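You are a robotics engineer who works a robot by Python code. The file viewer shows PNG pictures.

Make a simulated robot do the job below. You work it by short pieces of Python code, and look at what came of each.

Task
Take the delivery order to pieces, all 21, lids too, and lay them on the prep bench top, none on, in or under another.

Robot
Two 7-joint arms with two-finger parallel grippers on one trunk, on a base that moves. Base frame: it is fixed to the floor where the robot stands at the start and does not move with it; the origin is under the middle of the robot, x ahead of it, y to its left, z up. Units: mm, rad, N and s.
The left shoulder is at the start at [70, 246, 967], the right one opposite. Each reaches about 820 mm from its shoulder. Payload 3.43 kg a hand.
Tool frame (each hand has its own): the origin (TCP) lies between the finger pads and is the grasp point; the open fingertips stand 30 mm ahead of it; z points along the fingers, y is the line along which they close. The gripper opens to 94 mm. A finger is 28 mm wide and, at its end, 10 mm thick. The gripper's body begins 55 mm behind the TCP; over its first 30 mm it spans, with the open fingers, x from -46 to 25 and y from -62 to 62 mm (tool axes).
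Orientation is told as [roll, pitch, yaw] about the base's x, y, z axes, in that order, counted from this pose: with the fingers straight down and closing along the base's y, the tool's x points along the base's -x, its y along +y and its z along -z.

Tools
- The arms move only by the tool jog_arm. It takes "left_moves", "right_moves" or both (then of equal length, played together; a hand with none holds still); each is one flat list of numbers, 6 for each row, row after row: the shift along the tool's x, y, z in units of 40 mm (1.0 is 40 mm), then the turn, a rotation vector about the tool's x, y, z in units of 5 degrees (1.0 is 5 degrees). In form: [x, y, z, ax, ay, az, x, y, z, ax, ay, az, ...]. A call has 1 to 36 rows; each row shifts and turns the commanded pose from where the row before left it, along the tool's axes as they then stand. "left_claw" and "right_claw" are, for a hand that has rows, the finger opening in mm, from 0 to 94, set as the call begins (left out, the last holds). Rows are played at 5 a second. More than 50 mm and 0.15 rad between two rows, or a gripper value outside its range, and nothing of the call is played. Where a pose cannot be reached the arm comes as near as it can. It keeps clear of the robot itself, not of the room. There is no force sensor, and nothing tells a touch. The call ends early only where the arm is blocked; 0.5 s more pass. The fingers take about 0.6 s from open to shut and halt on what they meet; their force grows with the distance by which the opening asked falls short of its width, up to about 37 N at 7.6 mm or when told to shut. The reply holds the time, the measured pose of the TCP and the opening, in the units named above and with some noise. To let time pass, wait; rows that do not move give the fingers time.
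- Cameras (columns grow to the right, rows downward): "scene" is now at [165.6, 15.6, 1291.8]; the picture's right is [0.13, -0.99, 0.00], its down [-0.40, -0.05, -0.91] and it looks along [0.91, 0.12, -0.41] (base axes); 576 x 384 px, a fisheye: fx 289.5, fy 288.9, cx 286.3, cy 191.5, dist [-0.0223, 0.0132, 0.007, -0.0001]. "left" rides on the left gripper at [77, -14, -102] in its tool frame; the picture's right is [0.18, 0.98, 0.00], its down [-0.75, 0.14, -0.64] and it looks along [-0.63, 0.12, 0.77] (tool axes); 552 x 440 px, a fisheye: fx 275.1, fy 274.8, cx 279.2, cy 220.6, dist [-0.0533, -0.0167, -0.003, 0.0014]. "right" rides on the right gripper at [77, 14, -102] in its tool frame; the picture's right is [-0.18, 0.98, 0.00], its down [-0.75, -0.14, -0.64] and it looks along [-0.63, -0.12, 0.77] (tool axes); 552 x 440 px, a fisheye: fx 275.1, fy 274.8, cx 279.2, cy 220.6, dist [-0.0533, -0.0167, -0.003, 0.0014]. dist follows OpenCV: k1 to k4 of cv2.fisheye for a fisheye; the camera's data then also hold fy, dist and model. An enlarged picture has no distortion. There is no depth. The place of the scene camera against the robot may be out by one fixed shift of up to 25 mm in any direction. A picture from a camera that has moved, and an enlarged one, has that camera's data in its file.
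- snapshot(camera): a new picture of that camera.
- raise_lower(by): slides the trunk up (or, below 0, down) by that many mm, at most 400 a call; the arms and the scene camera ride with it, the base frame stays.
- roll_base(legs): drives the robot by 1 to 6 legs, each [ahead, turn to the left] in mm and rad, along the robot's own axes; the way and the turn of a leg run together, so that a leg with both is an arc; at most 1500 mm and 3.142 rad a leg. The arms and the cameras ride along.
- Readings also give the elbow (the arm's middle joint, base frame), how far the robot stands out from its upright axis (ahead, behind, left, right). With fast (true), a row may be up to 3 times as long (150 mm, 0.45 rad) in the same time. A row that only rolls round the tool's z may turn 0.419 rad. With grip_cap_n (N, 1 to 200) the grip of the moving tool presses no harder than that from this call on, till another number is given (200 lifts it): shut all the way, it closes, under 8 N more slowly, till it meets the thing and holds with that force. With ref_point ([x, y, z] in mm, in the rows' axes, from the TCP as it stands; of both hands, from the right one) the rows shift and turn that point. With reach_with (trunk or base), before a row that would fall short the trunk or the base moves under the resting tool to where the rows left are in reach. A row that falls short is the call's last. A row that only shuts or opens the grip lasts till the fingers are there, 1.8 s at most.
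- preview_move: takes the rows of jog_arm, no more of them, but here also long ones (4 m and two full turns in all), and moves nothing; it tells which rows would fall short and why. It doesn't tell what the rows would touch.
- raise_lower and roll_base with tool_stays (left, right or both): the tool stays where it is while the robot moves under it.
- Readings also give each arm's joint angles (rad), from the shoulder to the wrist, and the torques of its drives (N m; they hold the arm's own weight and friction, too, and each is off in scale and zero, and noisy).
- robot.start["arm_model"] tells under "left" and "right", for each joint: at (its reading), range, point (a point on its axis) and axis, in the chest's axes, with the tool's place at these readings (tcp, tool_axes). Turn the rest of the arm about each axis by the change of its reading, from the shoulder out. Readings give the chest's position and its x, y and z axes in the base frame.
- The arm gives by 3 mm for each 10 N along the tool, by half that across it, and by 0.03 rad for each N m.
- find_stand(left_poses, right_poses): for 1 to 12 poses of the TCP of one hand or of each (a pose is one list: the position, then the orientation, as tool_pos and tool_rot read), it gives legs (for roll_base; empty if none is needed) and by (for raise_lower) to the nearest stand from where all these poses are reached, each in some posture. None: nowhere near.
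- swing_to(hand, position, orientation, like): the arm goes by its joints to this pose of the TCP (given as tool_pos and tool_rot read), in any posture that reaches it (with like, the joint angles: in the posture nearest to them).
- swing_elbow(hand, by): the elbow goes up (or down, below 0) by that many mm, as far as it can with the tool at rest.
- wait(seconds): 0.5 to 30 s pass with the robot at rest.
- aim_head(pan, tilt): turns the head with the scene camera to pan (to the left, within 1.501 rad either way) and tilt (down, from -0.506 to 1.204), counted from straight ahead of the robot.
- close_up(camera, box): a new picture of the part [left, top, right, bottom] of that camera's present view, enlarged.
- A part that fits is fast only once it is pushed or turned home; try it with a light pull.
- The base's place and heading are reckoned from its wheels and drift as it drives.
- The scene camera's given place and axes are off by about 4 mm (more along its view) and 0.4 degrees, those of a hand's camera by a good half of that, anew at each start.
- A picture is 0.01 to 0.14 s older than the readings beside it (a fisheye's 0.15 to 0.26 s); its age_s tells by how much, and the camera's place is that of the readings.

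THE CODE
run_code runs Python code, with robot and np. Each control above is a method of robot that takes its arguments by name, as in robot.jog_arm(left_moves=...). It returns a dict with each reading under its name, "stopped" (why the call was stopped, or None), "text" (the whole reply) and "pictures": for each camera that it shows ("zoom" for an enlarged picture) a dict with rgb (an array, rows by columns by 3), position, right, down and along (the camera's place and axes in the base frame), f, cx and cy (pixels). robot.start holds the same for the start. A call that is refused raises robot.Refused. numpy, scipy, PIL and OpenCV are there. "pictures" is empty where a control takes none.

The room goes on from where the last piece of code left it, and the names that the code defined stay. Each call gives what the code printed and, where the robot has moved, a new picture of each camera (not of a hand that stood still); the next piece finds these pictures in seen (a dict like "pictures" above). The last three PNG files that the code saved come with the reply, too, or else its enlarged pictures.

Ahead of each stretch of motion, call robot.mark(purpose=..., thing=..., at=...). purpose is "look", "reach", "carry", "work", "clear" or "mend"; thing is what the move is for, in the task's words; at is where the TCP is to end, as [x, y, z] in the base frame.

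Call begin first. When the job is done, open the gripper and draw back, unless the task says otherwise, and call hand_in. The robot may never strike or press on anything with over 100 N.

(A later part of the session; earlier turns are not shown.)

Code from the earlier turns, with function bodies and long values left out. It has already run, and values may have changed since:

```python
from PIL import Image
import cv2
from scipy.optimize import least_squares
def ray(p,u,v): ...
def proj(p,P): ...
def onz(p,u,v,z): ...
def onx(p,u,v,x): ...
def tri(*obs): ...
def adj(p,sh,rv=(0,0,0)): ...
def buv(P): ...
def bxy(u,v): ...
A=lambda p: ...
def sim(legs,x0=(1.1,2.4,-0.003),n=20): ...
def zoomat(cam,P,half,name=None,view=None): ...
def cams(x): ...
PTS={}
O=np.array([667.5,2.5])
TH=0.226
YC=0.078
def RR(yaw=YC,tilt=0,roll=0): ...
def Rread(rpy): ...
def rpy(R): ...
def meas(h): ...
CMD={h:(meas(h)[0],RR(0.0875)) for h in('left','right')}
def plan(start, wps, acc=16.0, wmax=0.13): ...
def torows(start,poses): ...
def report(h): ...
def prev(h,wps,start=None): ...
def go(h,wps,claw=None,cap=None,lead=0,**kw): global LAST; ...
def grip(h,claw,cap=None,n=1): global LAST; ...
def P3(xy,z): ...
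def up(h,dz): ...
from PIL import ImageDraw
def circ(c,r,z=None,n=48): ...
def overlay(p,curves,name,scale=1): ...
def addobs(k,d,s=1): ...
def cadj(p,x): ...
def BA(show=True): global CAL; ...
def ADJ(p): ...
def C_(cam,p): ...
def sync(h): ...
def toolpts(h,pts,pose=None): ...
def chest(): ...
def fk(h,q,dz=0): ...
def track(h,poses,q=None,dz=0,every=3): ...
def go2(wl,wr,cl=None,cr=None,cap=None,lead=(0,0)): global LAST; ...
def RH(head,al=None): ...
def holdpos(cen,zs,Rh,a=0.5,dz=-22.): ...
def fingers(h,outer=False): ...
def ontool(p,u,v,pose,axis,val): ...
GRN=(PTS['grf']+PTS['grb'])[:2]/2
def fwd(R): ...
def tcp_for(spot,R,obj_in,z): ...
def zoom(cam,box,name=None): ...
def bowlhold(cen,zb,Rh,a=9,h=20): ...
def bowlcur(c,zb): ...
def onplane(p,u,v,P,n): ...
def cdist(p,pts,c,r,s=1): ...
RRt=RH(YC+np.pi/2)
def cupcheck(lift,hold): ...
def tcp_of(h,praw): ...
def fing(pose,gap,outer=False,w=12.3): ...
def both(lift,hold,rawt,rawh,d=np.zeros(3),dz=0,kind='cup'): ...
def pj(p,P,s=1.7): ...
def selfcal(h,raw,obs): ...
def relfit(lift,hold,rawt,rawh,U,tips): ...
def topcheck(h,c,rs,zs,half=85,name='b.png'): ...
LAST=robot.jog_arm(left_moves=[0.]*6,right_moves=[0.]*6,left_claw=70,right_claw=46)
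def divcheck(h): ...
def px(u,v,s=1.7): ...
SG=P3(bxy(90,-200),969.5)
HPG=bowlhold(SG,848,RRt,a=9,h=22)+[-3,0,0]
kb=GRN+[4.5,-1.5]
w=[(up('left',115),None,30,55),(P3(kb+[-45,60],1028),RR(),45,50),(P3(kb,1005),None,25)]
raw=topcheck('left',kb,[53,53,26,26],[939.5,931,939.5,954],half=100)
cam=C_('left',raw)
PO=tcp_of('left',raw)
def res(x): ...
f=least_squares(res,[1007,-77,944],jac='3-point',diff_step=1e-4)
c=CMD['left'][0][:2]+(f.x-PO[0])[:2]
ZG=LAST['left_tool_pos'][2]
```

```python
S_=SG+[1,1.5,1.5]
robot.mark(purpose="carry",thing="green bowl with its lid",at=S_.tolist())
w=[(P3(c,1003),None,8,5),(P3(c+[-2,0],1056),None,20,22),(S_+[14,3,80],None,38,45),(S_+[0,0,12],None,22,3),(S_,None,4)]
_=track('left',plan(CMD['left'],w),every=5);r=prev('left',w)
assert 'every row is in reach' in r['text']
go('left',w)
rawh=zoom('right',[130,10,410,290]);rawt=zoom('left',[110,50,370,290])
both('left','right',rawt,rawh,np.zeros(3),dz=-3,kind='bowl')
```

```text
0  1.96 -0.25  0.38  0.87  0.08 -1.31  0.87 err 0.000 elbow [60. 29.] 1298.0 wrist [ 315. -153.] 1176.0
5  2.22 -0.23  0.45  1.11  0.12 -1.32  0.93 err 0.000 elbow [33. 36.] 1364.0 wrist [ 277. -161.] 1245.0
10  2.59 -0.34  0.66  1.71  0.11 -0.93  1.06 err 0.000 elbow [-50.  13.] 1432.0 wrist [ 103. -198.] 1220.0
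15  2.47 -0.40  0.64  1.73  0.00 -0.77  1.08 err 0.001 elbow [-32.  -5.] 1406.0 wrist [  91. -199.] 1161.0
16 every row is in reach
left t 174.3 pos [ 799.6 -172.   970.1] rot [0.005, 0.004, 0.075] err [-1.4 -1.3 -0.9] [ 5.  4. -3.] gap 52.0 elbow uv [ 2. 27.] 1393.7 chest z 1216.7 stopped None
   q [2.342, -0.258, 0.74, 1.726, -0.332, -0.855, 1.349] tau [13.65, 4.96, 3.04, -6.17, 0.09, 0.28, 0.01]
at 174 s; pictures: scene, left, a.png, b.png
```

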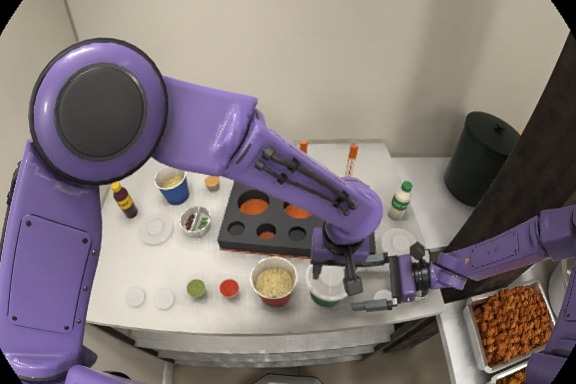

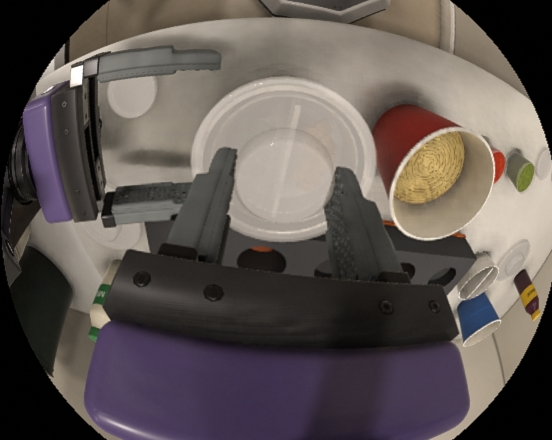

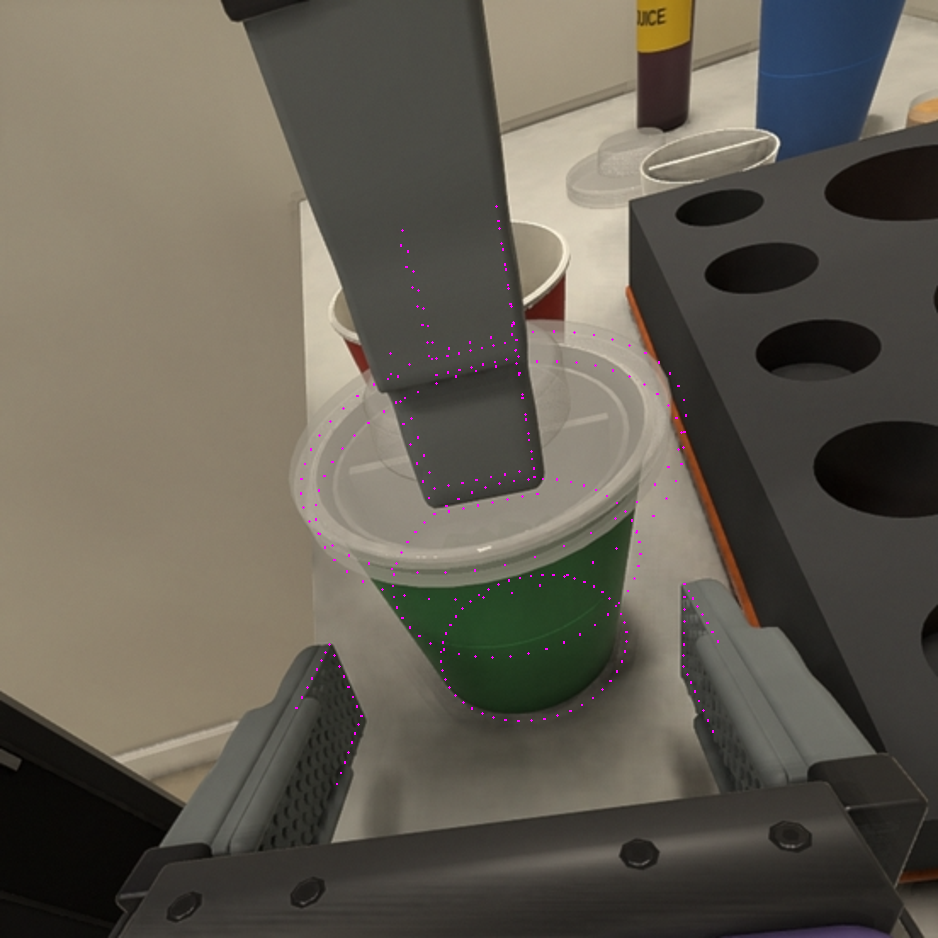

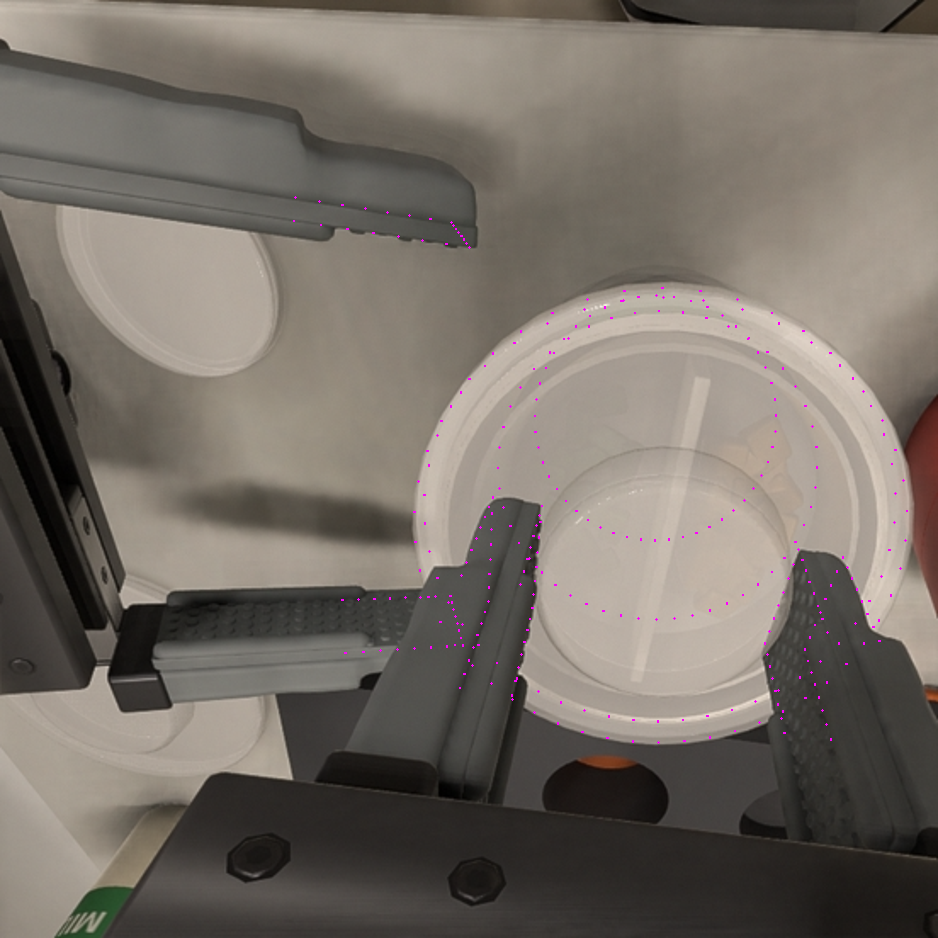

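```python
PL=tcp_of('left',rawt);PH=tcp_of('right',rawh)
cb=PL[0][:2]+[-3.5,0.5]
T=CMD['right'][0]+bowlhold(cb,848,RRt,a=9,h=22.5)-PH[0];print(PL[0],PH[0],T,HPG)
robot.mark(purpose="reach",thing="green bowl",at=T.tolist())
go2([(up('left',-2),None,3)],[(T-RRt[:,2]*46+[0,0,4],None,12,8),(T,None,15)])
ph=zoom('right',[130,10,410,290],'a.png')
grip('right',0,cap=34)
assert 76<LAST['right_finger_gap']<88
robot.mark(purpose="work",thing="lid of the green bowl",at=up('left',29).tolist())
go('left',[(up('left',29),None,3.5)])
report('right')
ph=zoom('right',[130,10,410,290],'b.png');pt=zoom('left',[110,50,390,290],'c.png')
```

```text
[ 800.8 -172.8  969.8] [ 804.7 -251.7  912.4] [ 797.3 -191.   880.6] [ 798.5 -191.4  880.3]
left t 175.9 pos [ 799.8 -171.4  969.3] rot [0.001, 0.003, 0.078] err [-1.2 -0.7  0.3] [ 1.  3. -0.] gap 52.0 elbow uv [ 7. 23.] 1392.7 chest z 1216.7 stopped None
   q [2.339, -0.258, 0.738, 1.724, -0.332, -0.853, 1.347] tau [12.45, 4.7, 2.1, -6.25, 0.11, 0.17, 0.04]
right t 175.9 pos [ 797.1 -190.4  880.8] rot [-0.013, 1.226, -1.505] err [-0.2  0.6  0.2] [4. 5. 0.] gap 94.1 elbow uv [ -32. -519.] 1241.1 chest z 1216.7 stopped None
   q [1.782, 0.572, 0.377, 1.864, 1.237, -0.883, 0.431] tau [10.42, -2.07, 3.46, 0.29, 0.08, -0.42, -0.04]
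right t 176.8 pos [ 797.4 -190.5  880.8] rot [-0.006, 1.224, -1.5] err [0.1 0.5 0.2] [ 2.  2. -2.] gap 82.4 elbow uv [ -31. -517.] 1243.7 chest z 1217.5 stopped None
   q [1.785, 0.559, 0.365, 1.862, 1.264, -0.895, 0.417] tau [10.12, -1.33, 2.68, 1.74, -0.28, -0.48, -0.03]
left t 179.0 pos [ 801.2 -172.1  996.1] rot [0.003, 0.005, 0.078] err [ 0.2 -1.4 -1.9] [ 3.  5. -0.] gap 52.0 elbow uv [-1. 34.] 1403.6 chest z 1217.4 stopped None
   q [2.395, -0.223, 0.77, 1.737, -0.288, -0.915, 1.349] tau [13.71, 5.59, 2.5, -6.08, 0.18, 0.06, -0.02]
right t 179.0 pos [ 797.7 -189.5  880.3] rot [-0.004, 1.224, -1.499] err [ 0.4  1.5 -0.3] [ 2.  2. -2.] gap 82.4 elbow uv [ -30. -518.] 1243.4 chest z 1217.4 stopped None
   q [1.787, 0.56, 0.363, 1.866, 1.264, -0.894, 0.414] tau [10.57, -1.61, 3.2, 0.33, 0.01, -0.34, 0.04]
at 179 s; pictures: scene, right, left, a.png, b.png, c.png
```

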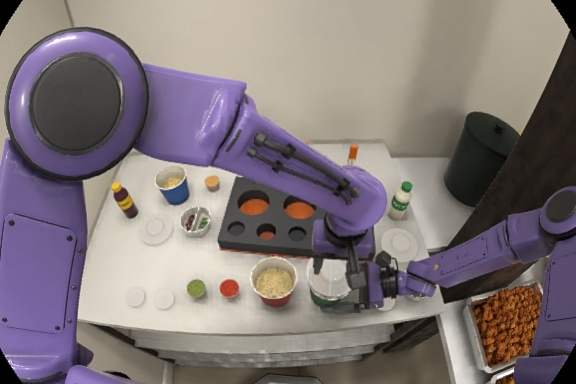

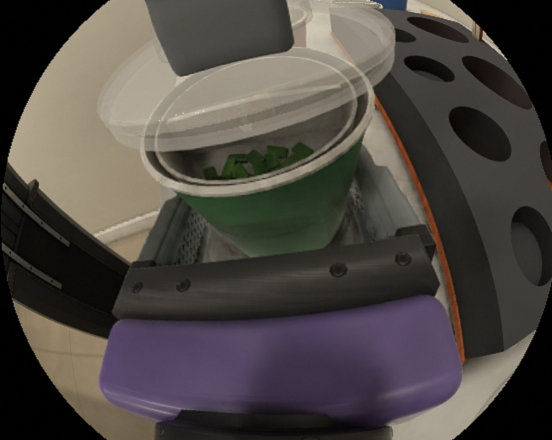

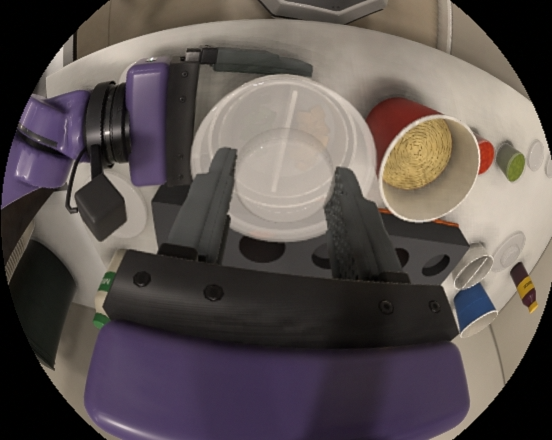

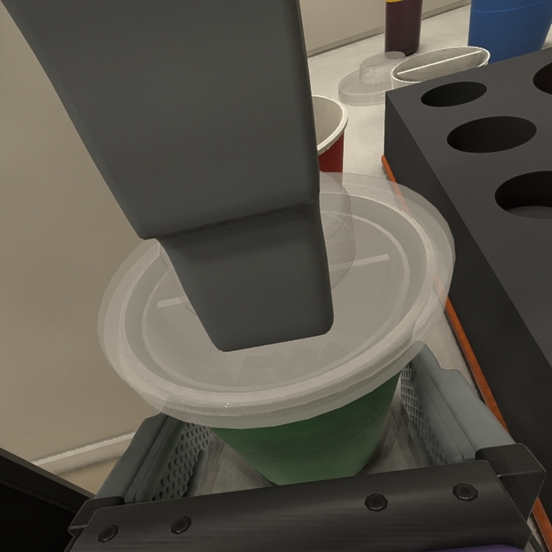

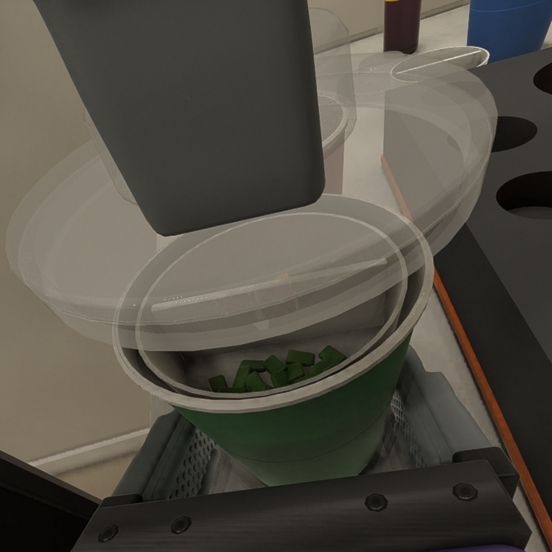

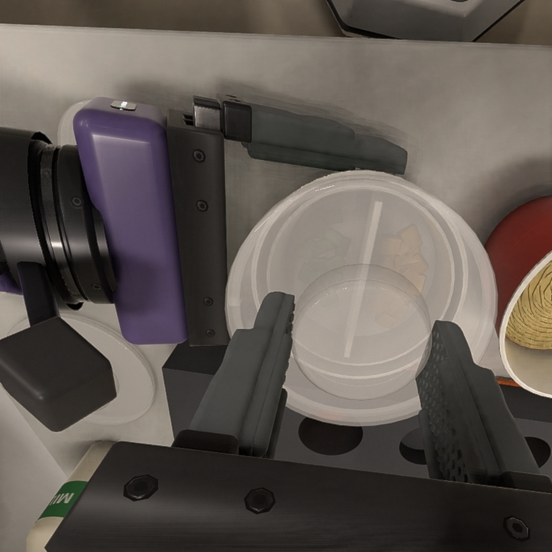

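```python
def topview(p,z,u0,u1,v0,v1,s=1.6,name='a.png',marks=()):
    U,V=np.meshgrid(np.arange(u1,u0,-1/s),np.arange(v1,v0,-1/s),indexing='ij')
    X=O[0]+U*np.cos(TH)-V*np.sin(TH);Y=O[1]+U*np.sin(TH)+V*np.cos(TH)
    uv=proj(p,np.stack([X.ravel(),Y.ravel(),np.full(X.size,z)],1)).astype(np.float32)
    im=Image.fromarray(cv2.remap(p['rgb'],uv[:,0].reshape(X.shape),uv[:,1].reshape(X.shape),cv2.INTER_CUBIC));d=ImageDraw.Draw(im)
    for u in range(int(np.ceil(u0/50)*50),u1,50):d.line([0,(u1-u)*s,12,(u1-u)*s],fill='blue');d.text((14,(u1-u)*s-5),str(u),fill='blue')
    for v in range(int(np.ceil(v0/50)*50),v1,50):d.line([(v1-v)*s,0,(v1-v)*s,12],fill='blue');d.text(((v1-v)*s-8,14),str(v),fill='blue')
    for m in marks:
        if len(m)==3:u,v,r=m;d.ellipse([(v1-v-r)*s,(u1-u-r)*s,(v1-v+r)*s,(u1-u+r)*s],outline=(255,0,255))
        else:d.line([(v1-m[1])*s,(u1-m[0])*s,(v1-m[3])*s,(u1-m[2])*s],fill=(255,0,255),width=int(18*s))
    im.save(name)
ps=ADJ(zoom('scene',[60,140,280,340],'b.png'))
topview(ps,852,-20,520,-20,520,marks=[(163,250,53),(182,135,42),(25,345,215,345),(25,382,215,382),(25,419,215,419)])
```

```text
at 179 s; pictures: b.png, a.png
```

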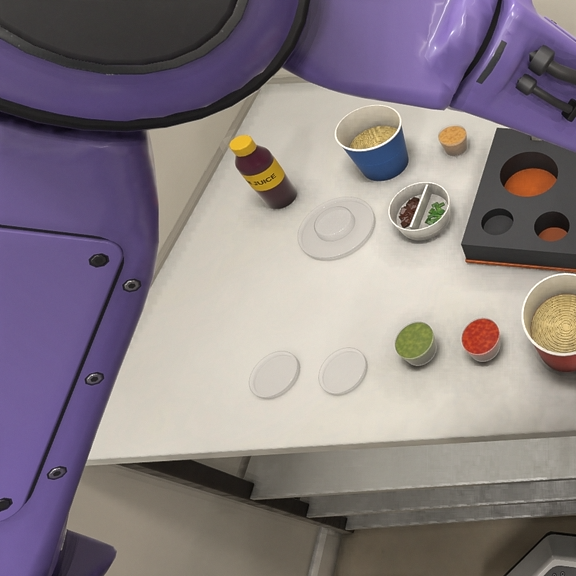

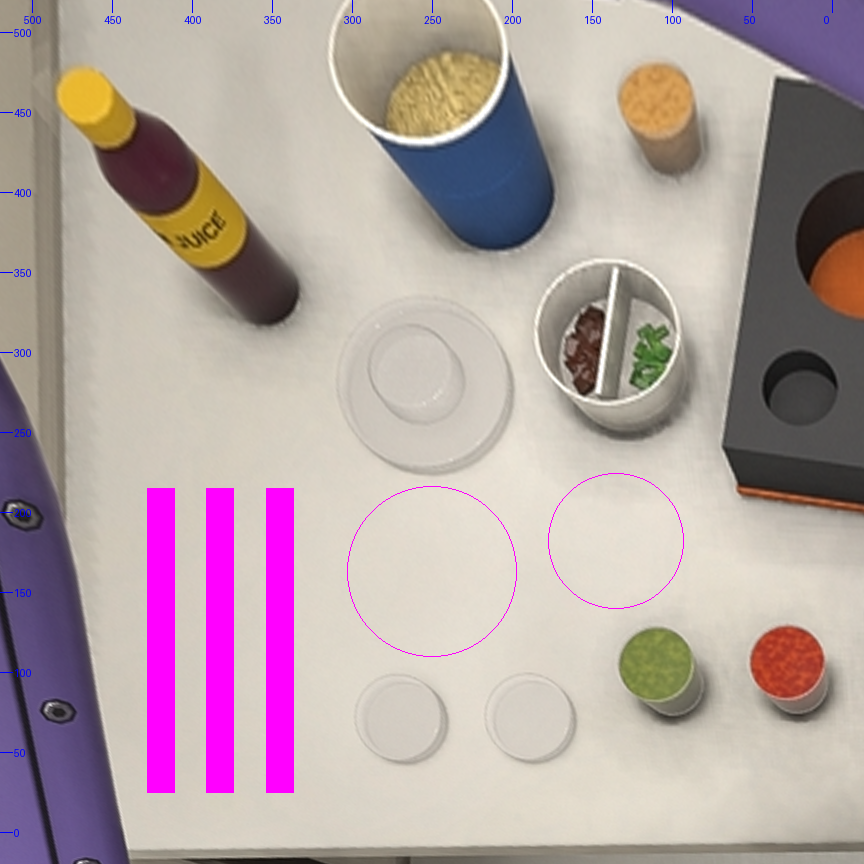

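```python
spot=bxy(163,227)
robot.mark(purpose="carry",thing="lid of the green bowl",at=[*spot,891])
w=[(up('left',3)+[-10,270,0],None,42,110),(P3(spot+[0,-15],958),None,40,35),(P3(spot,902),None,25,3),(P3(spot,891),None,5)]
go('left',w)
a0=zoom('left',[175,45,395,265])
robot.mark(purpose="clear",thing="lid of the green bowl",at=up('left',60).tolist())
grip('left',68)
a1=zoom('left',[175,45,395,265]);Image.fromarray(np.hstack([a0['rgb'],a1['rgb']])).save('a.png')
pr=C_('right',zoom('right',[130,30,400,270],'b.png'))
ps=ADJ(zoomat('scene',[797,-172,930],30,'c.png'))
```

```text
left t 182.8 pos [775.8 258.8 891.3] rot [0.004, 0.003, 0.075] err [ 0.3 -1.5  0.3] [ 4.  3. -3.] gap 52.0 elbow uv [  1. 308.] 1362.7 chest z 1217.4 stopped None
   q [2.416, 0.702, -0.044, 2.002, -0.941, -0.627, 0.642] tau [12.25, -7.2, 3.31, -3.21, 0.18, 0.03, 0.01]
left t 183.3 pos [776.4 259.1 891.2] rot [0.004, 0.003, 0.075] err [ 0.9 -1.2  0.2] [ 4.  3. -3.] gap 68.1 elbow uv [  0. 307.] 1360.0 chest z 1217.4 stopped None
   q [2.41, 0.702, -0.042, 2.0, -0.941, -0.623, 0.642] tau [12.41, -7.34, 2.9, -3.07, 0.1, 0.15, -0.06]
at 183 s; pictures: scene, left, a.png, b.png, c.png
```

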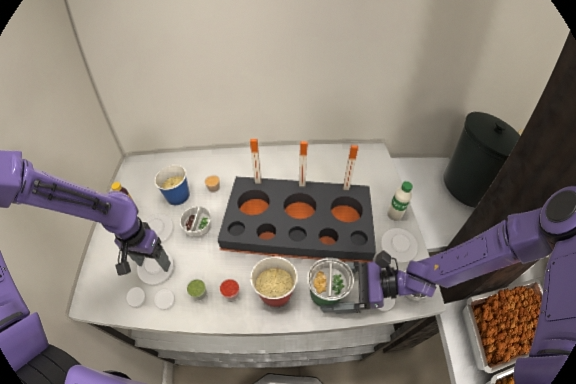

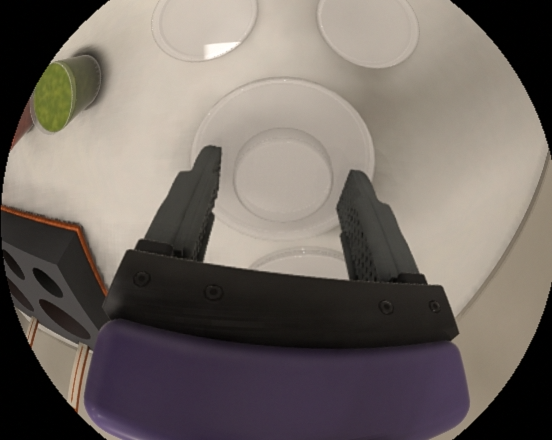

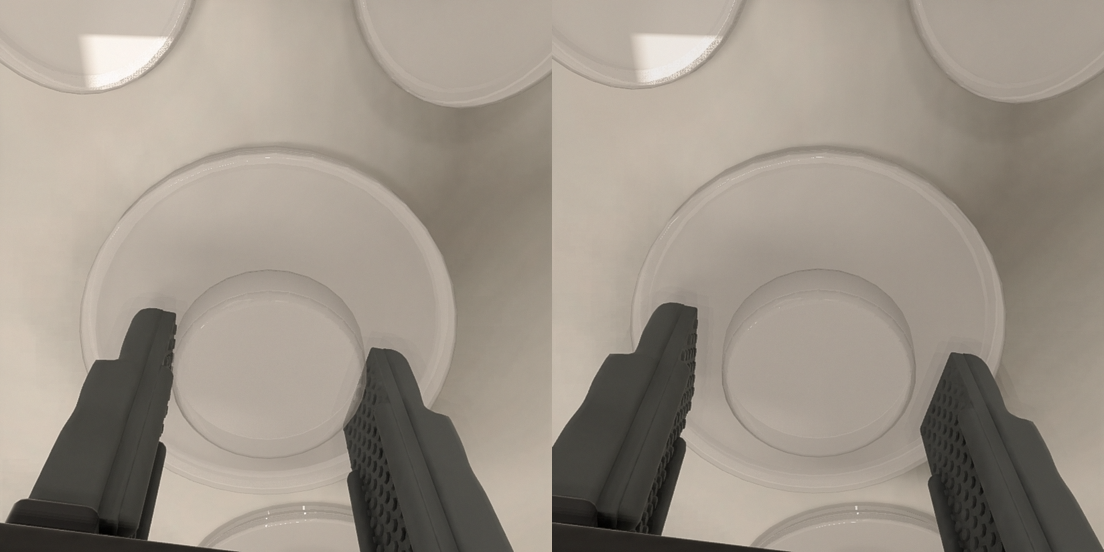

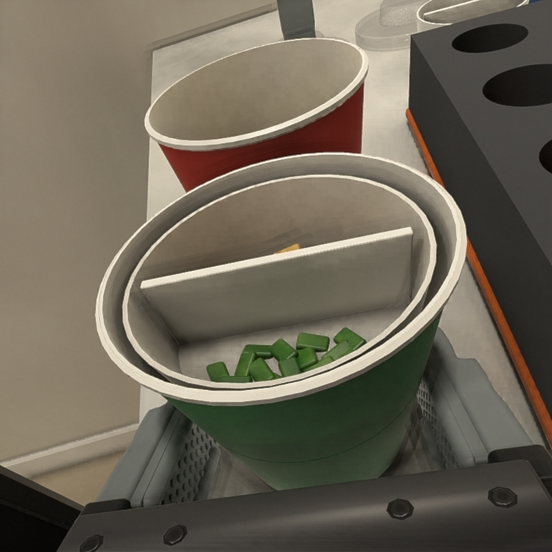

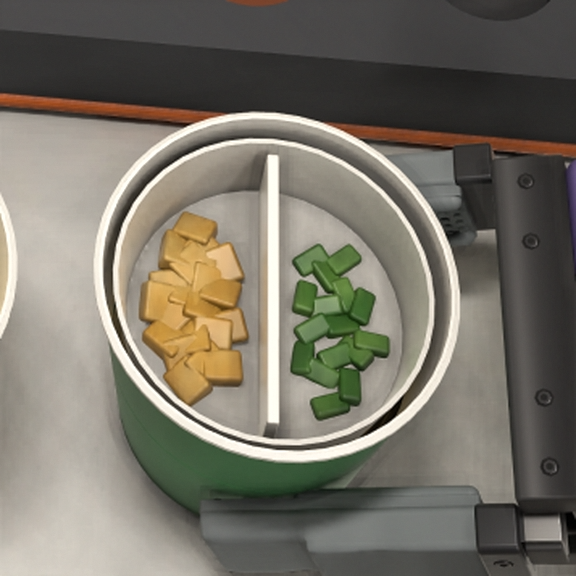

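```python
A_,e1=tri((pr,410,230),(ps,273,156));B_,e2=tri((pr,142,284),(ps,273,423));print(A_,e1,B_,e2)
mid=(A_+B_)/2;yw=np.arctan2(*(A_-B_)[1::-1]);print(mid,round(yw,3))
robot.mark(purpose="reach",thing="topping tray of the green bowl",at=[mid[0],mid[1],949])
go('left',[(up('left',110)+[0,-5,0],None,35,65),(P3(mid[:2]+[0,80],1002),RR(yw),45,55),(P3(mid[:2]+[2.5,-1],986),None,25)])
raw,PO=divcheck('left')
```

```text
[ 832.8 -167.   927.8] [0.4, 0.4] [ 757.9 -172.8  928.1] [0.2, 0.2]
[ 795.3 -169.9  928. ] 0.077
left t 186.8 pos [ 797.5 -173.   984.9] rot [0.005, 0.006, 0.078] err [-0.3 -2.1 -1.1] [5. 6. 1.] gap 68.1 elbow uv [-0. 30.] 1403.5 chest z 1217.3 stopped None
   q [2.375, -0.243, 0.759, 1.742, -0.307, -0.883, 1.354] tau [12.66, 5.05, 2.46, -5.78, -0.05, 0.21, -0.08]
tcp by camera [ 797.3 -173.   984.4] cmd [ 797.8 -170.9  986. ]
at 187 s; pictures: scene, left, a.png
```

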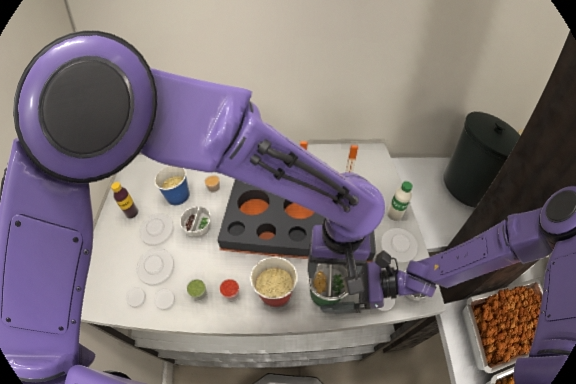

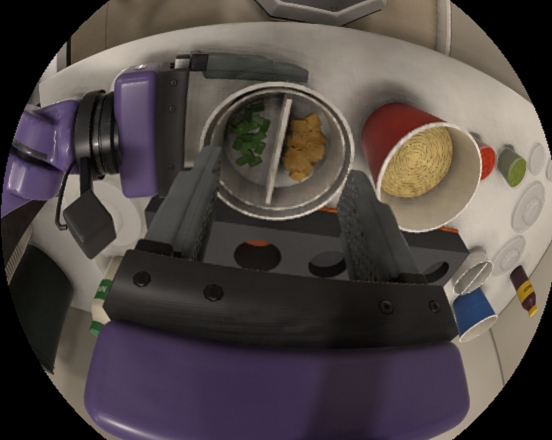

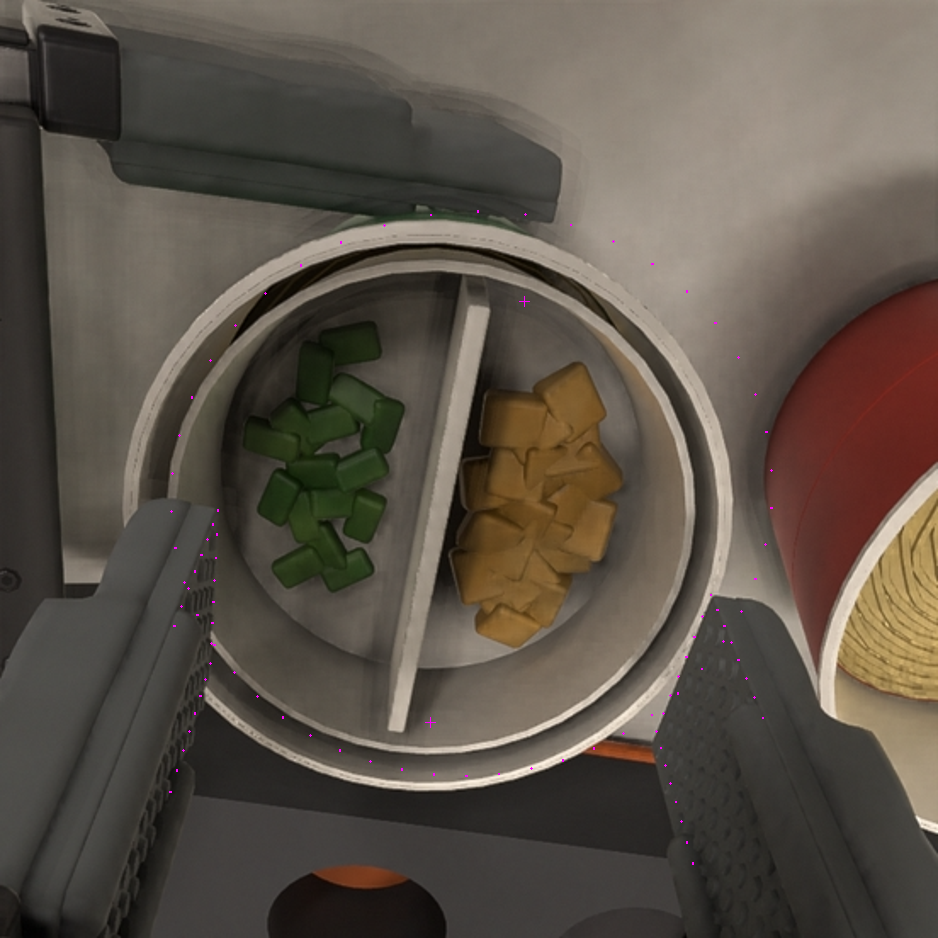

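```python
cam=C_('left',raw);a=onz(cam,*px(478,307),930.5);b=onz(cam,*px(396,730),930.5);m=(a+b)/2;print(m,np.arctan2(*(b-a)[1::-1]).round(3),np.linalg.norm(a-b))
c=CMD['left'][0][:2]+(m-PO[0])[:2];print(c)
go('left',[(P3(c,951),None,7)],claw=20,lead=1)
grip('left',0,cap=25)
assert 0.8<LAST['left_finger_gap']<5
ph=zoom('right',[130,30,400,270],'a.png')
spot=bxy(180,119)
robot.mark(purpose="carry",thing="topping tray of the green bowl",at=[*spot,904])
go('left',[(up('left',15),None,4,4),(up('left',48),None,10)])
report('right')
ph=zoom('right',[110,0,430,300],'b.png');pt=zoom('left',[185,55,385,255],'c.png')
```

```text
[ 796.9 -176.3  930.5] 0.079 74.6547182132581
[ 797.5 -174.2]
left t 190.0 pos [ 795.6 -174.6  949.5] rot [0.005, 0.004, 0.074] err [-1.9 -0.4 -1.5] [ 5.  4. -3.] gap 20.2 elbow uv [18. 27.] 1376.1 chest z 1215.6 stopped None
   q [2.267, -0.255, 0.752, 1.714, -0.438, -0.845, 1.424] tau [13.13, 4.95, 3.03, -4.64, 0.07, 0.29, -0.04]
left t 191.5 pos [ 796.5 -174.2  949.8] rot [0.004, 0.004, 0.074] err [-1.  -0.  -1.2] [ 4.  4. -3.] gap 2.3 elbow uv [18. 22.] 1377.9 chest z 1215.6 stopped None
   q [2.269, -0.255, 0.75, 1.717, -0.44, -0.84, 1.421] tau [13.14, 4.95, 4.28, -5.69, 0.29, 0.71, 0.03]
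left t 193.4 pos [ 796.  -175.4  997.4] rot [0.0, 0.002, 0.075] err [-1.5 -1.2 -1.6] [-0.  2. -2.] gap 2.3 elbow uv [ 8. 45.] 1401.8 chest z 1216.0 stopped None
   q [2.358, -0.182, 0.817, 1.747, -0.377, -0.946, 1.433] tau [13.99, 5.77, 3.43, -5.25, 0.18, 0.1, -0.04]
right t 193.4 pos [ 797.6 -189.5  880.4] rot [-0.008, 1.222, -1.501] err [ 0.3  1.5 -0.2] [ 0.  3. -1.] gap 82.4 elbow uv [ -32. -519.] 1244.6 chest z 1216.0 stopped None
   q [1.791, 0.56, 0.361, 1.869, 1.264, -0.892, 0.415] tau [10.59, -2.1, 3.18, 0.26, -0.02, -0.45, 0.03]
at 193 s; pictures: scene, left, a.png, b.png, c.png
```

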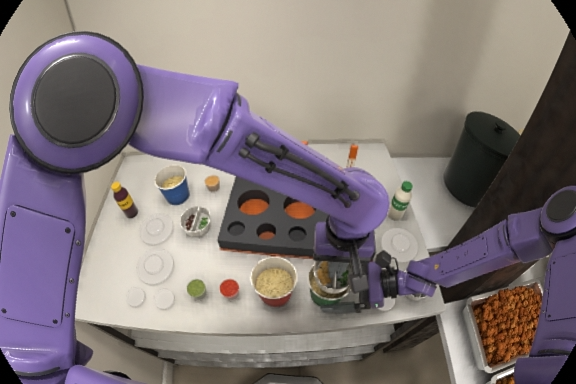

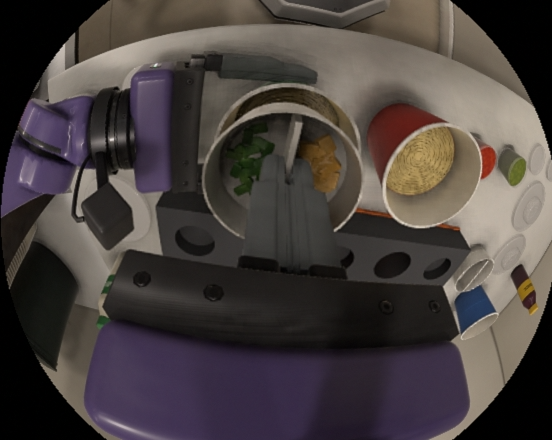

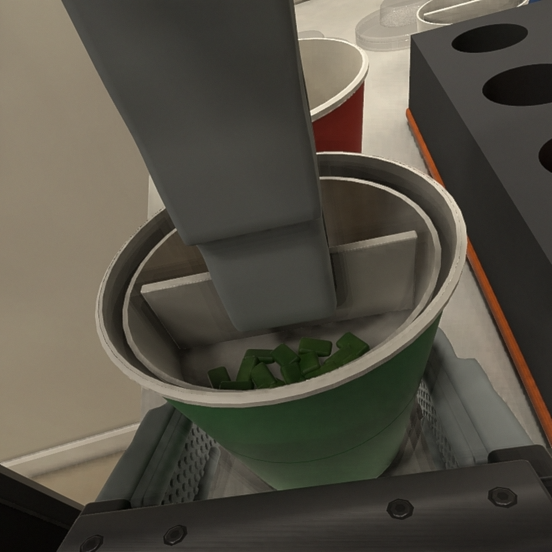

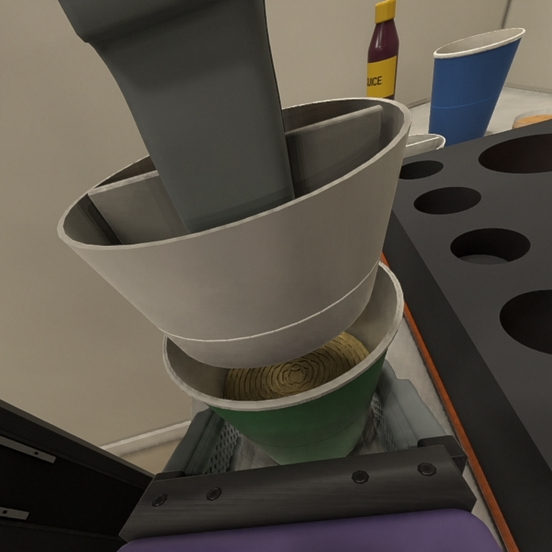

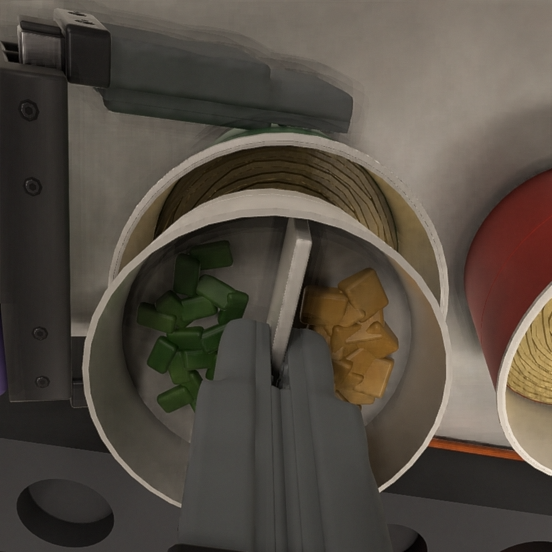

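```python
wl=[(up('left',18)+[8,50,0],None,25,25),(P3(spot+[-5,-70],1012),RR(),42,60),(P3(spot,965),None,35,20),(P3(spot,919),None,25,3),(P3(spot,907.5),None,5)]
wr=[(CMD['right'][0]-RRt[:,2]*72+[0,0,6],None,20,25),(P3([795,-300],1000),RH(YC+np.pi/2+0.25,np.radians(45)),35,50),(P3([800,-360],1070),RR(-0.5,np.radians(-10)),40)]
_=track('right',plan(CMD['right'],wr),every=3);r=prev('right',wr);assert 'every row' in r['text']
```

```text
0  1.82  0.58  0.33  1.88  1.24 -0.92  0.44 err 0.000 elbow [ -37. -522.] 1251.0 wrist [  55. -404.] 950.0
3  2.03  0.64  0.15  1.94  1.13 -1.01  0.57 err 0.000 elbow [ -64. -539.] 1294.0 wrist [  50. -459.] 989.0
6  2.39  0.45 -0.03  2.07  0.98 -0.99  0.75 err 0.000 elbow [ -81. -493.] 1386.0 wrist [  64. -463.] 1085.0
9  2.60  0.24 -0.09  2.11  0.83 -1.05  0.83 err 0.000 elbow [-102. -435.] 1441.0 wrist [  79. -451.] 1158.0
12  2.73  0.09 -0.10  2.13  0.69 -1.08  0.79 err 0.000 elbow [-124. -388.] 1468.0 wrist [  84. -433.] 1209.0
15  2.85 -0.03 -0.09  2.17  0.55 -1.05  0.68 err 0.000 elbow [-151. -348.] 1485.0 wrist [  77. -412.] 1247.0
17  2.89 -0.07 -0.08  2.18  0.50 -1.03  0.64 err 0.000 elbow [-160. -336.] 1489.0 wrist [  73. -405.] 1257.0
18 every row is in reach
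at 193 s; pictures: scene
```

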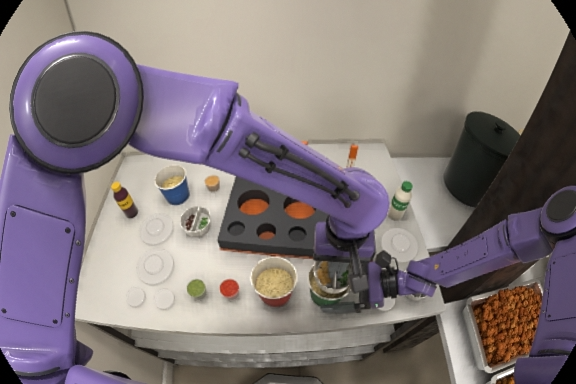

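```python
go2(wl,wr,cr=94,lead=(0,3))
a0=zoom('left',[185,55,385,255])
robot.mark(purpose="clear",thing="topping tray of the green bowl",at=up('left',60).tolist())
grip('left',22)
a1=zoom('left',[185,55,385,255]);Image.fromarray(np.hstack([a0['rgb'],a1['rgb']])).save('a.png')
ps=ADJ(zoom('scene',[240,125,370,215],'b.png'))
pr=C_('right',zoomat('right',[1080,-100,980],70,'c.png'))
```

```text
left t 197.9 pos [816.7 158.3 905.8] rot [0.004, 0.004, 0.075] err [ 0.4 -0.5 -1.7] [ 4.  4. -3.] gap 2.3 elbow uv [ 33. 252.] 1364.9 chest z 1216.8 stopped None
   q [2.299, 0.527, 0.239, 1.986, -0.908, -0.709, 0.932] tau [14.79, -3.88, 3.59, -3.4, 0.13, 0.15, -0.01]
right t 197.9 pos [ 799.  -359.4 1070.1] rot [-0.003, 0.176, -0.5] err [-1.   0.6  0.1] [-2.  3.  1.] gap 94.3 elbow uv [-159. -337.] 1490.9 chest z 1216.8 stopped None
   q [2.89, -0.066, -0.08, 2.187, 0.497, -1.026, 0.641] tau [8.08, -1.0, -0.8, -7.76, -0.12, -0.11, 0.04]
left t 198.5 pos [816.  156.7 907.2] rot [0.007, 0.005, 0.074] err [-0.3 -2.1 -0.3] [ 7.  6. -4.] gap 22.2 elbow uv [ 34. 257.] 1362.8 chest z 1216.8 stopped None
   q [2.299, 0.525, 0.239, 1.988, -0.908, -0.705, 0.935] tau [13.83, -4.05, 3.22, -3.6, 0.18, 0.06, -0.05]
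at 199 s; pictures: scene, right, left, a.png, b.png, c.png
```

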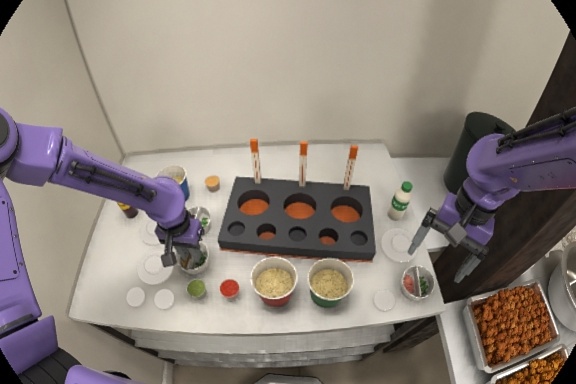

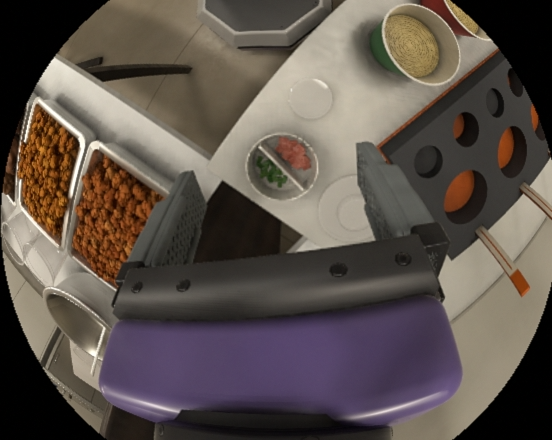

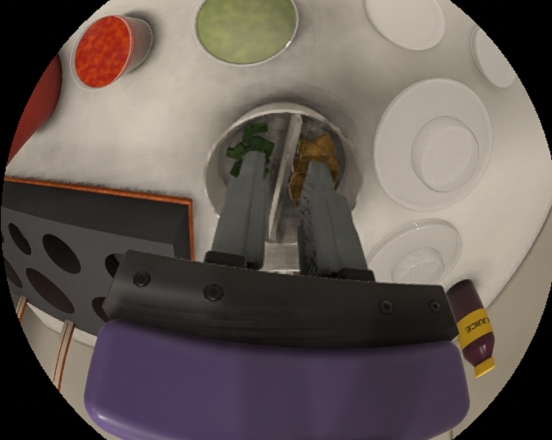

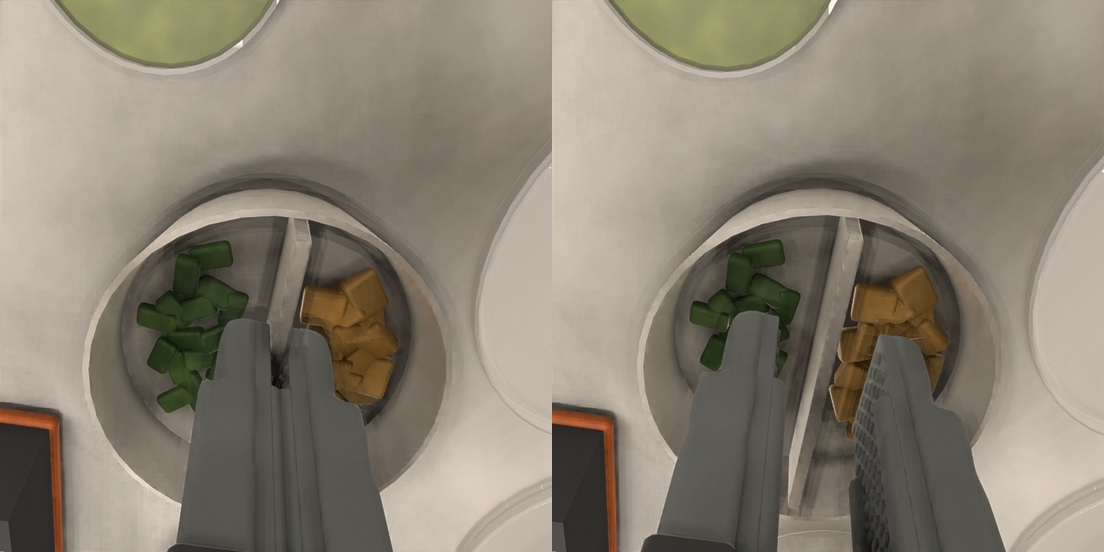

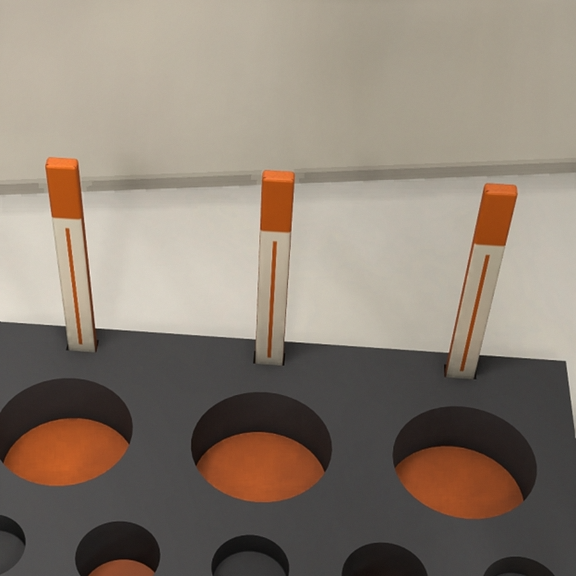

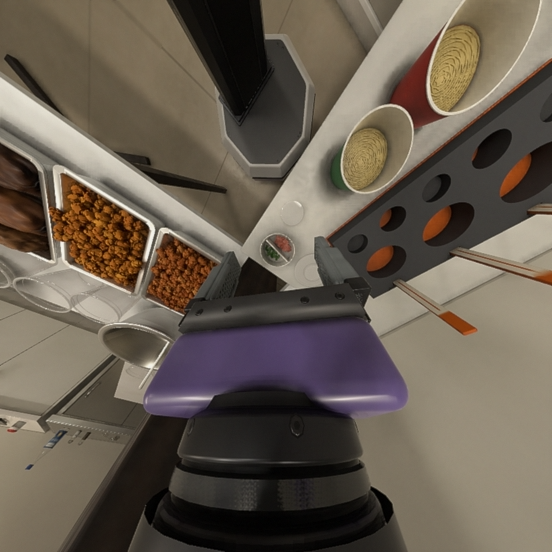

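```python
for n,q_ in[('ch1',(83,351)),('ch2',(269,364)),('ch3',(461,378))]:print(n,onz(ps,*q_,894),PTS[n])
GA=np.radians(80)
RG=RR(YC,GA);RP=RR(TH,GA-np.pi/2)
def chgrasp(n,z=1005,z0=25): return P3(PTS[n][:2]+[0.5,0],z)-RG[:,2]*z0
def chlay(v,u=165,zt=858,z0=25): return P3(bxy(u,v),zt)-RP[:,2]*z0
q=None;st=CMD['left']
for n,v in[('ch1',400),('ch2',364),('ch3',328)]:
    G=chgrasp(n);L=chlay(v)
    w1=[(st[0]+[0,0,130],None,30,50),(G-RG[:,2]*70+[0,20,5],RG,45,30),(G,None,25)]
    print(n,'reach');q=track('left',plan(st,w1),q=q,every=4)
    w2=[(G+[0,0,62],None,20,20),(L+[40,-60,170],RP,45,60),(L,None,30)]
    print(n,'carry');q=track('left',plan((G,RG),w2),q=q,every=4);st=(L,RP)
```

```text
ch1 [1064.5   53.   894. ] [1069.3   52.4 1044. ]
ch2 [1074.1  -68.6  894. ] [1079.   -69.9 1043.8]
ch3 [1083.2 -191.   894. ] [1087.8 -192.1 1043.5]
ch1 reach
0  2.34  0.55  0.24  2.00 -0.88 -0.74  0.92 err 0.000 elbow [ 26. 264.] 1370.0 wrist [180. 119.] 1109.0
4  2.67  0.59  0.24  2.11 -0.78 -0.87  0.95 err 0.000 elbow [-35. 282.] 1422.0 wrist [168. 110.] 1217.0
8  2.67  0.30  0.19  2.22 -1.97 -0.40  2.00 err 0.000 elbow [-31. 207.] 1452.0 wrist [131.  79.] 1187.0
12  2.26  0.52  0.47  2.17 -2.58 -1.17  2.67 err 0.000 elbow [ 40. 250.] 1359.0 wrist [120.  41.] 1109.0
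16  1.95  0.35  0.58  1.78 -2.73 -1.33  2.84 err 0.000 elbow [ 84. 194.] 1296.0 wrist [183.  -5.] 1045.0
17  1.93  0.33  0.58  1.72 -2.73 -1.30  2.83 err 0.000 elbow [ 86. 187.] 1292.0 wrist [194. -10.] 1042.0
ch1 carry
0  1.96  0.33  0.58  1.74 -2.72 -1.29  2.81 err 0.001 elbow [ 83. 190.] 1300.0 wrist [194. -10.] 1054.0
4  2.29  0.49  0.48  1.98 -2.55 -0.98  2.57 err 0.000 elbow [ 36. 240.] 1371.0 wrist [179.  39.] 1143.0
8  2.72  0.24 -0.04  2.08 -2.03 -0.11  1.91 err 0.000 elbow [-42. 198.] 1461.0 wrist [177. 148.] 1212.0
12  2.52 -0.18 -0.61  1.90 -2.58  0.91  2.02 err 0.000 elbow [-12.  88.] 1438.0 wrist [203. 257.] 1244.0
16  2.23  0.01 -0.79  1.68 -2.84  1.17  1.94 err 0.000 elbow [ 50. 139.] 1377.0 wrist [219. 355.] 1184.0
20  2.01  0.21 -0.71  1.56 -2.72  0.97  1.92 err 0.000 elbow [ 78. 191.] 1314.0 wrist [204. 396.] 1080.0
21  1.98  0.23 -0.70  1.54 -2.71  0.95  1.92 err 0.001 elbow [ 80. 196.] 1307.0 wrist [202. 400.] 1070.0
ch2 reach
0  2.01  0.22 -0.72  1.55 -2.73  0.97  1.91 err 0.001 elbow [ 78. 193.] 1315.0 wrist [202. 400.] 1081.0
4  2.31  0.05 -0.82  1.75 -2.80  1.09  1.87 err 0.000 elbow [ 37. 151.] 1396.0 wrist [194. 374.] 1199.0
8  2.68 -0.01 -0.36  2.19 -2.06  0.34  1.76 err 0.000 elbow [-39. 133.] 1464.0 wrist [142. 213.] 1192.0
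12  2.36  0.61  0.46  2.25 -2.34 -1.02  2.43 err 0.000 elbow [ 18. 276.] 1371.0 wrist [109.  52.] 1138.0
16  1.92  0.15  0.74  1.82 -2.42 -1.57  2.83 err 0.000 elbow [ 87. 133.] 1296.0 wrist [ 122. -103.] 1059.0
19  1.83  0.04  0.72  1.52 -2.48 -1.38  2.74 err 0.000 elbow [ 90. 100.] 1270.0 wrist [ 176. -132.] 1042.0
ch2 carry
0  1.86  0.05  0.73  1.54 -2.47 -1.38  2.73 err 0.001 elbow [ 89. 103.] 1278.0 wrist [ 176. -132.] 1054.0
4  2.13  0.29  0.73  1.85 -2.28 -1.18  2.51 err 0.000 elbow [ 65. 176.] 1349.0 wrist [164. -70.] 1143.0
8  2.52  0.64  0.46  2.08 -1.69 -0.77  1.74 err 0.000 elbow [ -9. 285.] 1396.0 wrist [167.  67.] 1212.0
12  2.75  0.96  0.22  1.96 -0.86 -1.20  0.97 err 0.000 elbow [-69. 366.] 1365.0 wrist [200. 204.] 1244.0
16  2.72  1.10  0.03  1.75 -0.68 -1.50  0.75 err 0.000 elbow [-76. 391.] 1326.0 wrist [220. 318.] 1185.0
20  2.43  1.21  0.09  1.64 -0.88 -1.29  0.60 err 0.000 elbow [-66. 403.] 1276.0 wrist [204. 360.] 1080.0
21  2.38  1.22  0.11  1.62 -0.89 -1.26  0.57 err 0.001 elbow [-64. 403.] 1271.0 wrist [202. 364.] 1070.0
ch3 reach
0  2.44  1.23  0.08  1.64 -0.89 -1.30  0.59 err 0.001 elbow [-69. 405.] 1274.0 wrist [202. 364.] 1081.0
4  2.97  1.12 -0.19  1.82 -0.73 -1.46  0.70 err 0.006 elbow [-107.  401.] 1331.0 wrist [194. 339.] 1197.0
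8  2.80  0.89  0.08  2.20 -1.26 -0.84  1.17 err 0.001 elbow [-73. 357.] 1380.0 wrist [144. 177.] 1197.0
12  2.39  0.48  0.54  2.23 -2.04 -0.95  2.33 err 0.000 elbow [ 21. 240.] 1392.0 wrist [104.  13.] 1158.0
16  2.07 -0.04  0.76  1.83 -2.11 -1.44  2.79 err 0.000 elbow [65. 80.] 1336.0 wrist [  89. -151.] 1093.0
20  1.79 -0.34  0.70  1.20 -2.21 -1.35  2.68 err 0.000 elbow [55. -2.] 1254.0 wrist [ 147. -248.] 1045.0
21  1.76 -0.35  0.68  1.13 -2.22 -1.31  2.64 err 0.000 elbow [53. -6.] 1245.0 wrist [ 157. -253.] 1042.0
ch3 carry
0  1.80 -0.34  0.70  1.16 -2.21 -1.31  2.63 err 0.001 elbow [54. -3.] 1254.0 wrist [ 157. -253.] 1054.0
4  2.10 -0.04  0.80  1.61 -2.04 -1.21  2.51 err 0.000 elbow [60. 78.] 1343.0 wrist [ 147. -177.] 1144.0
8  2.37  0.49  0.68  2.02 -1.62 -0.93  1.91 err 0.000 elbow [ 23. 237.] 1391.0 wrist [157. -14.] 1212.0
12  2.58  0.95  0.46  2.00 -0.92 -1.27  1.17 err 0.000 elbow [-44. 358.] 1353.0 wrist [196. 150.] 1244.0
16  2.61  1.18  0.24  1.81 -0.73 -1.61  0.93 err 0.000 elbow [-72. 398.] 1304.0 wrist [220. 281.] 1188.0
20  2.33  1.26  0.26  1.71 -0.95 -1.35  0.74 err 0.000 elbow [-66. 406.] 1263.0 wrist [204. 324.] 1081.0
21  2.29  1.26  0.27  1.70 -0.97 -1.31  0.72 err 0.001 elbow [-64. 405.] 1260.0 wrist [202. 328.] 1070.0
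at 199 s; pictures: none, as the robot has not moved
```

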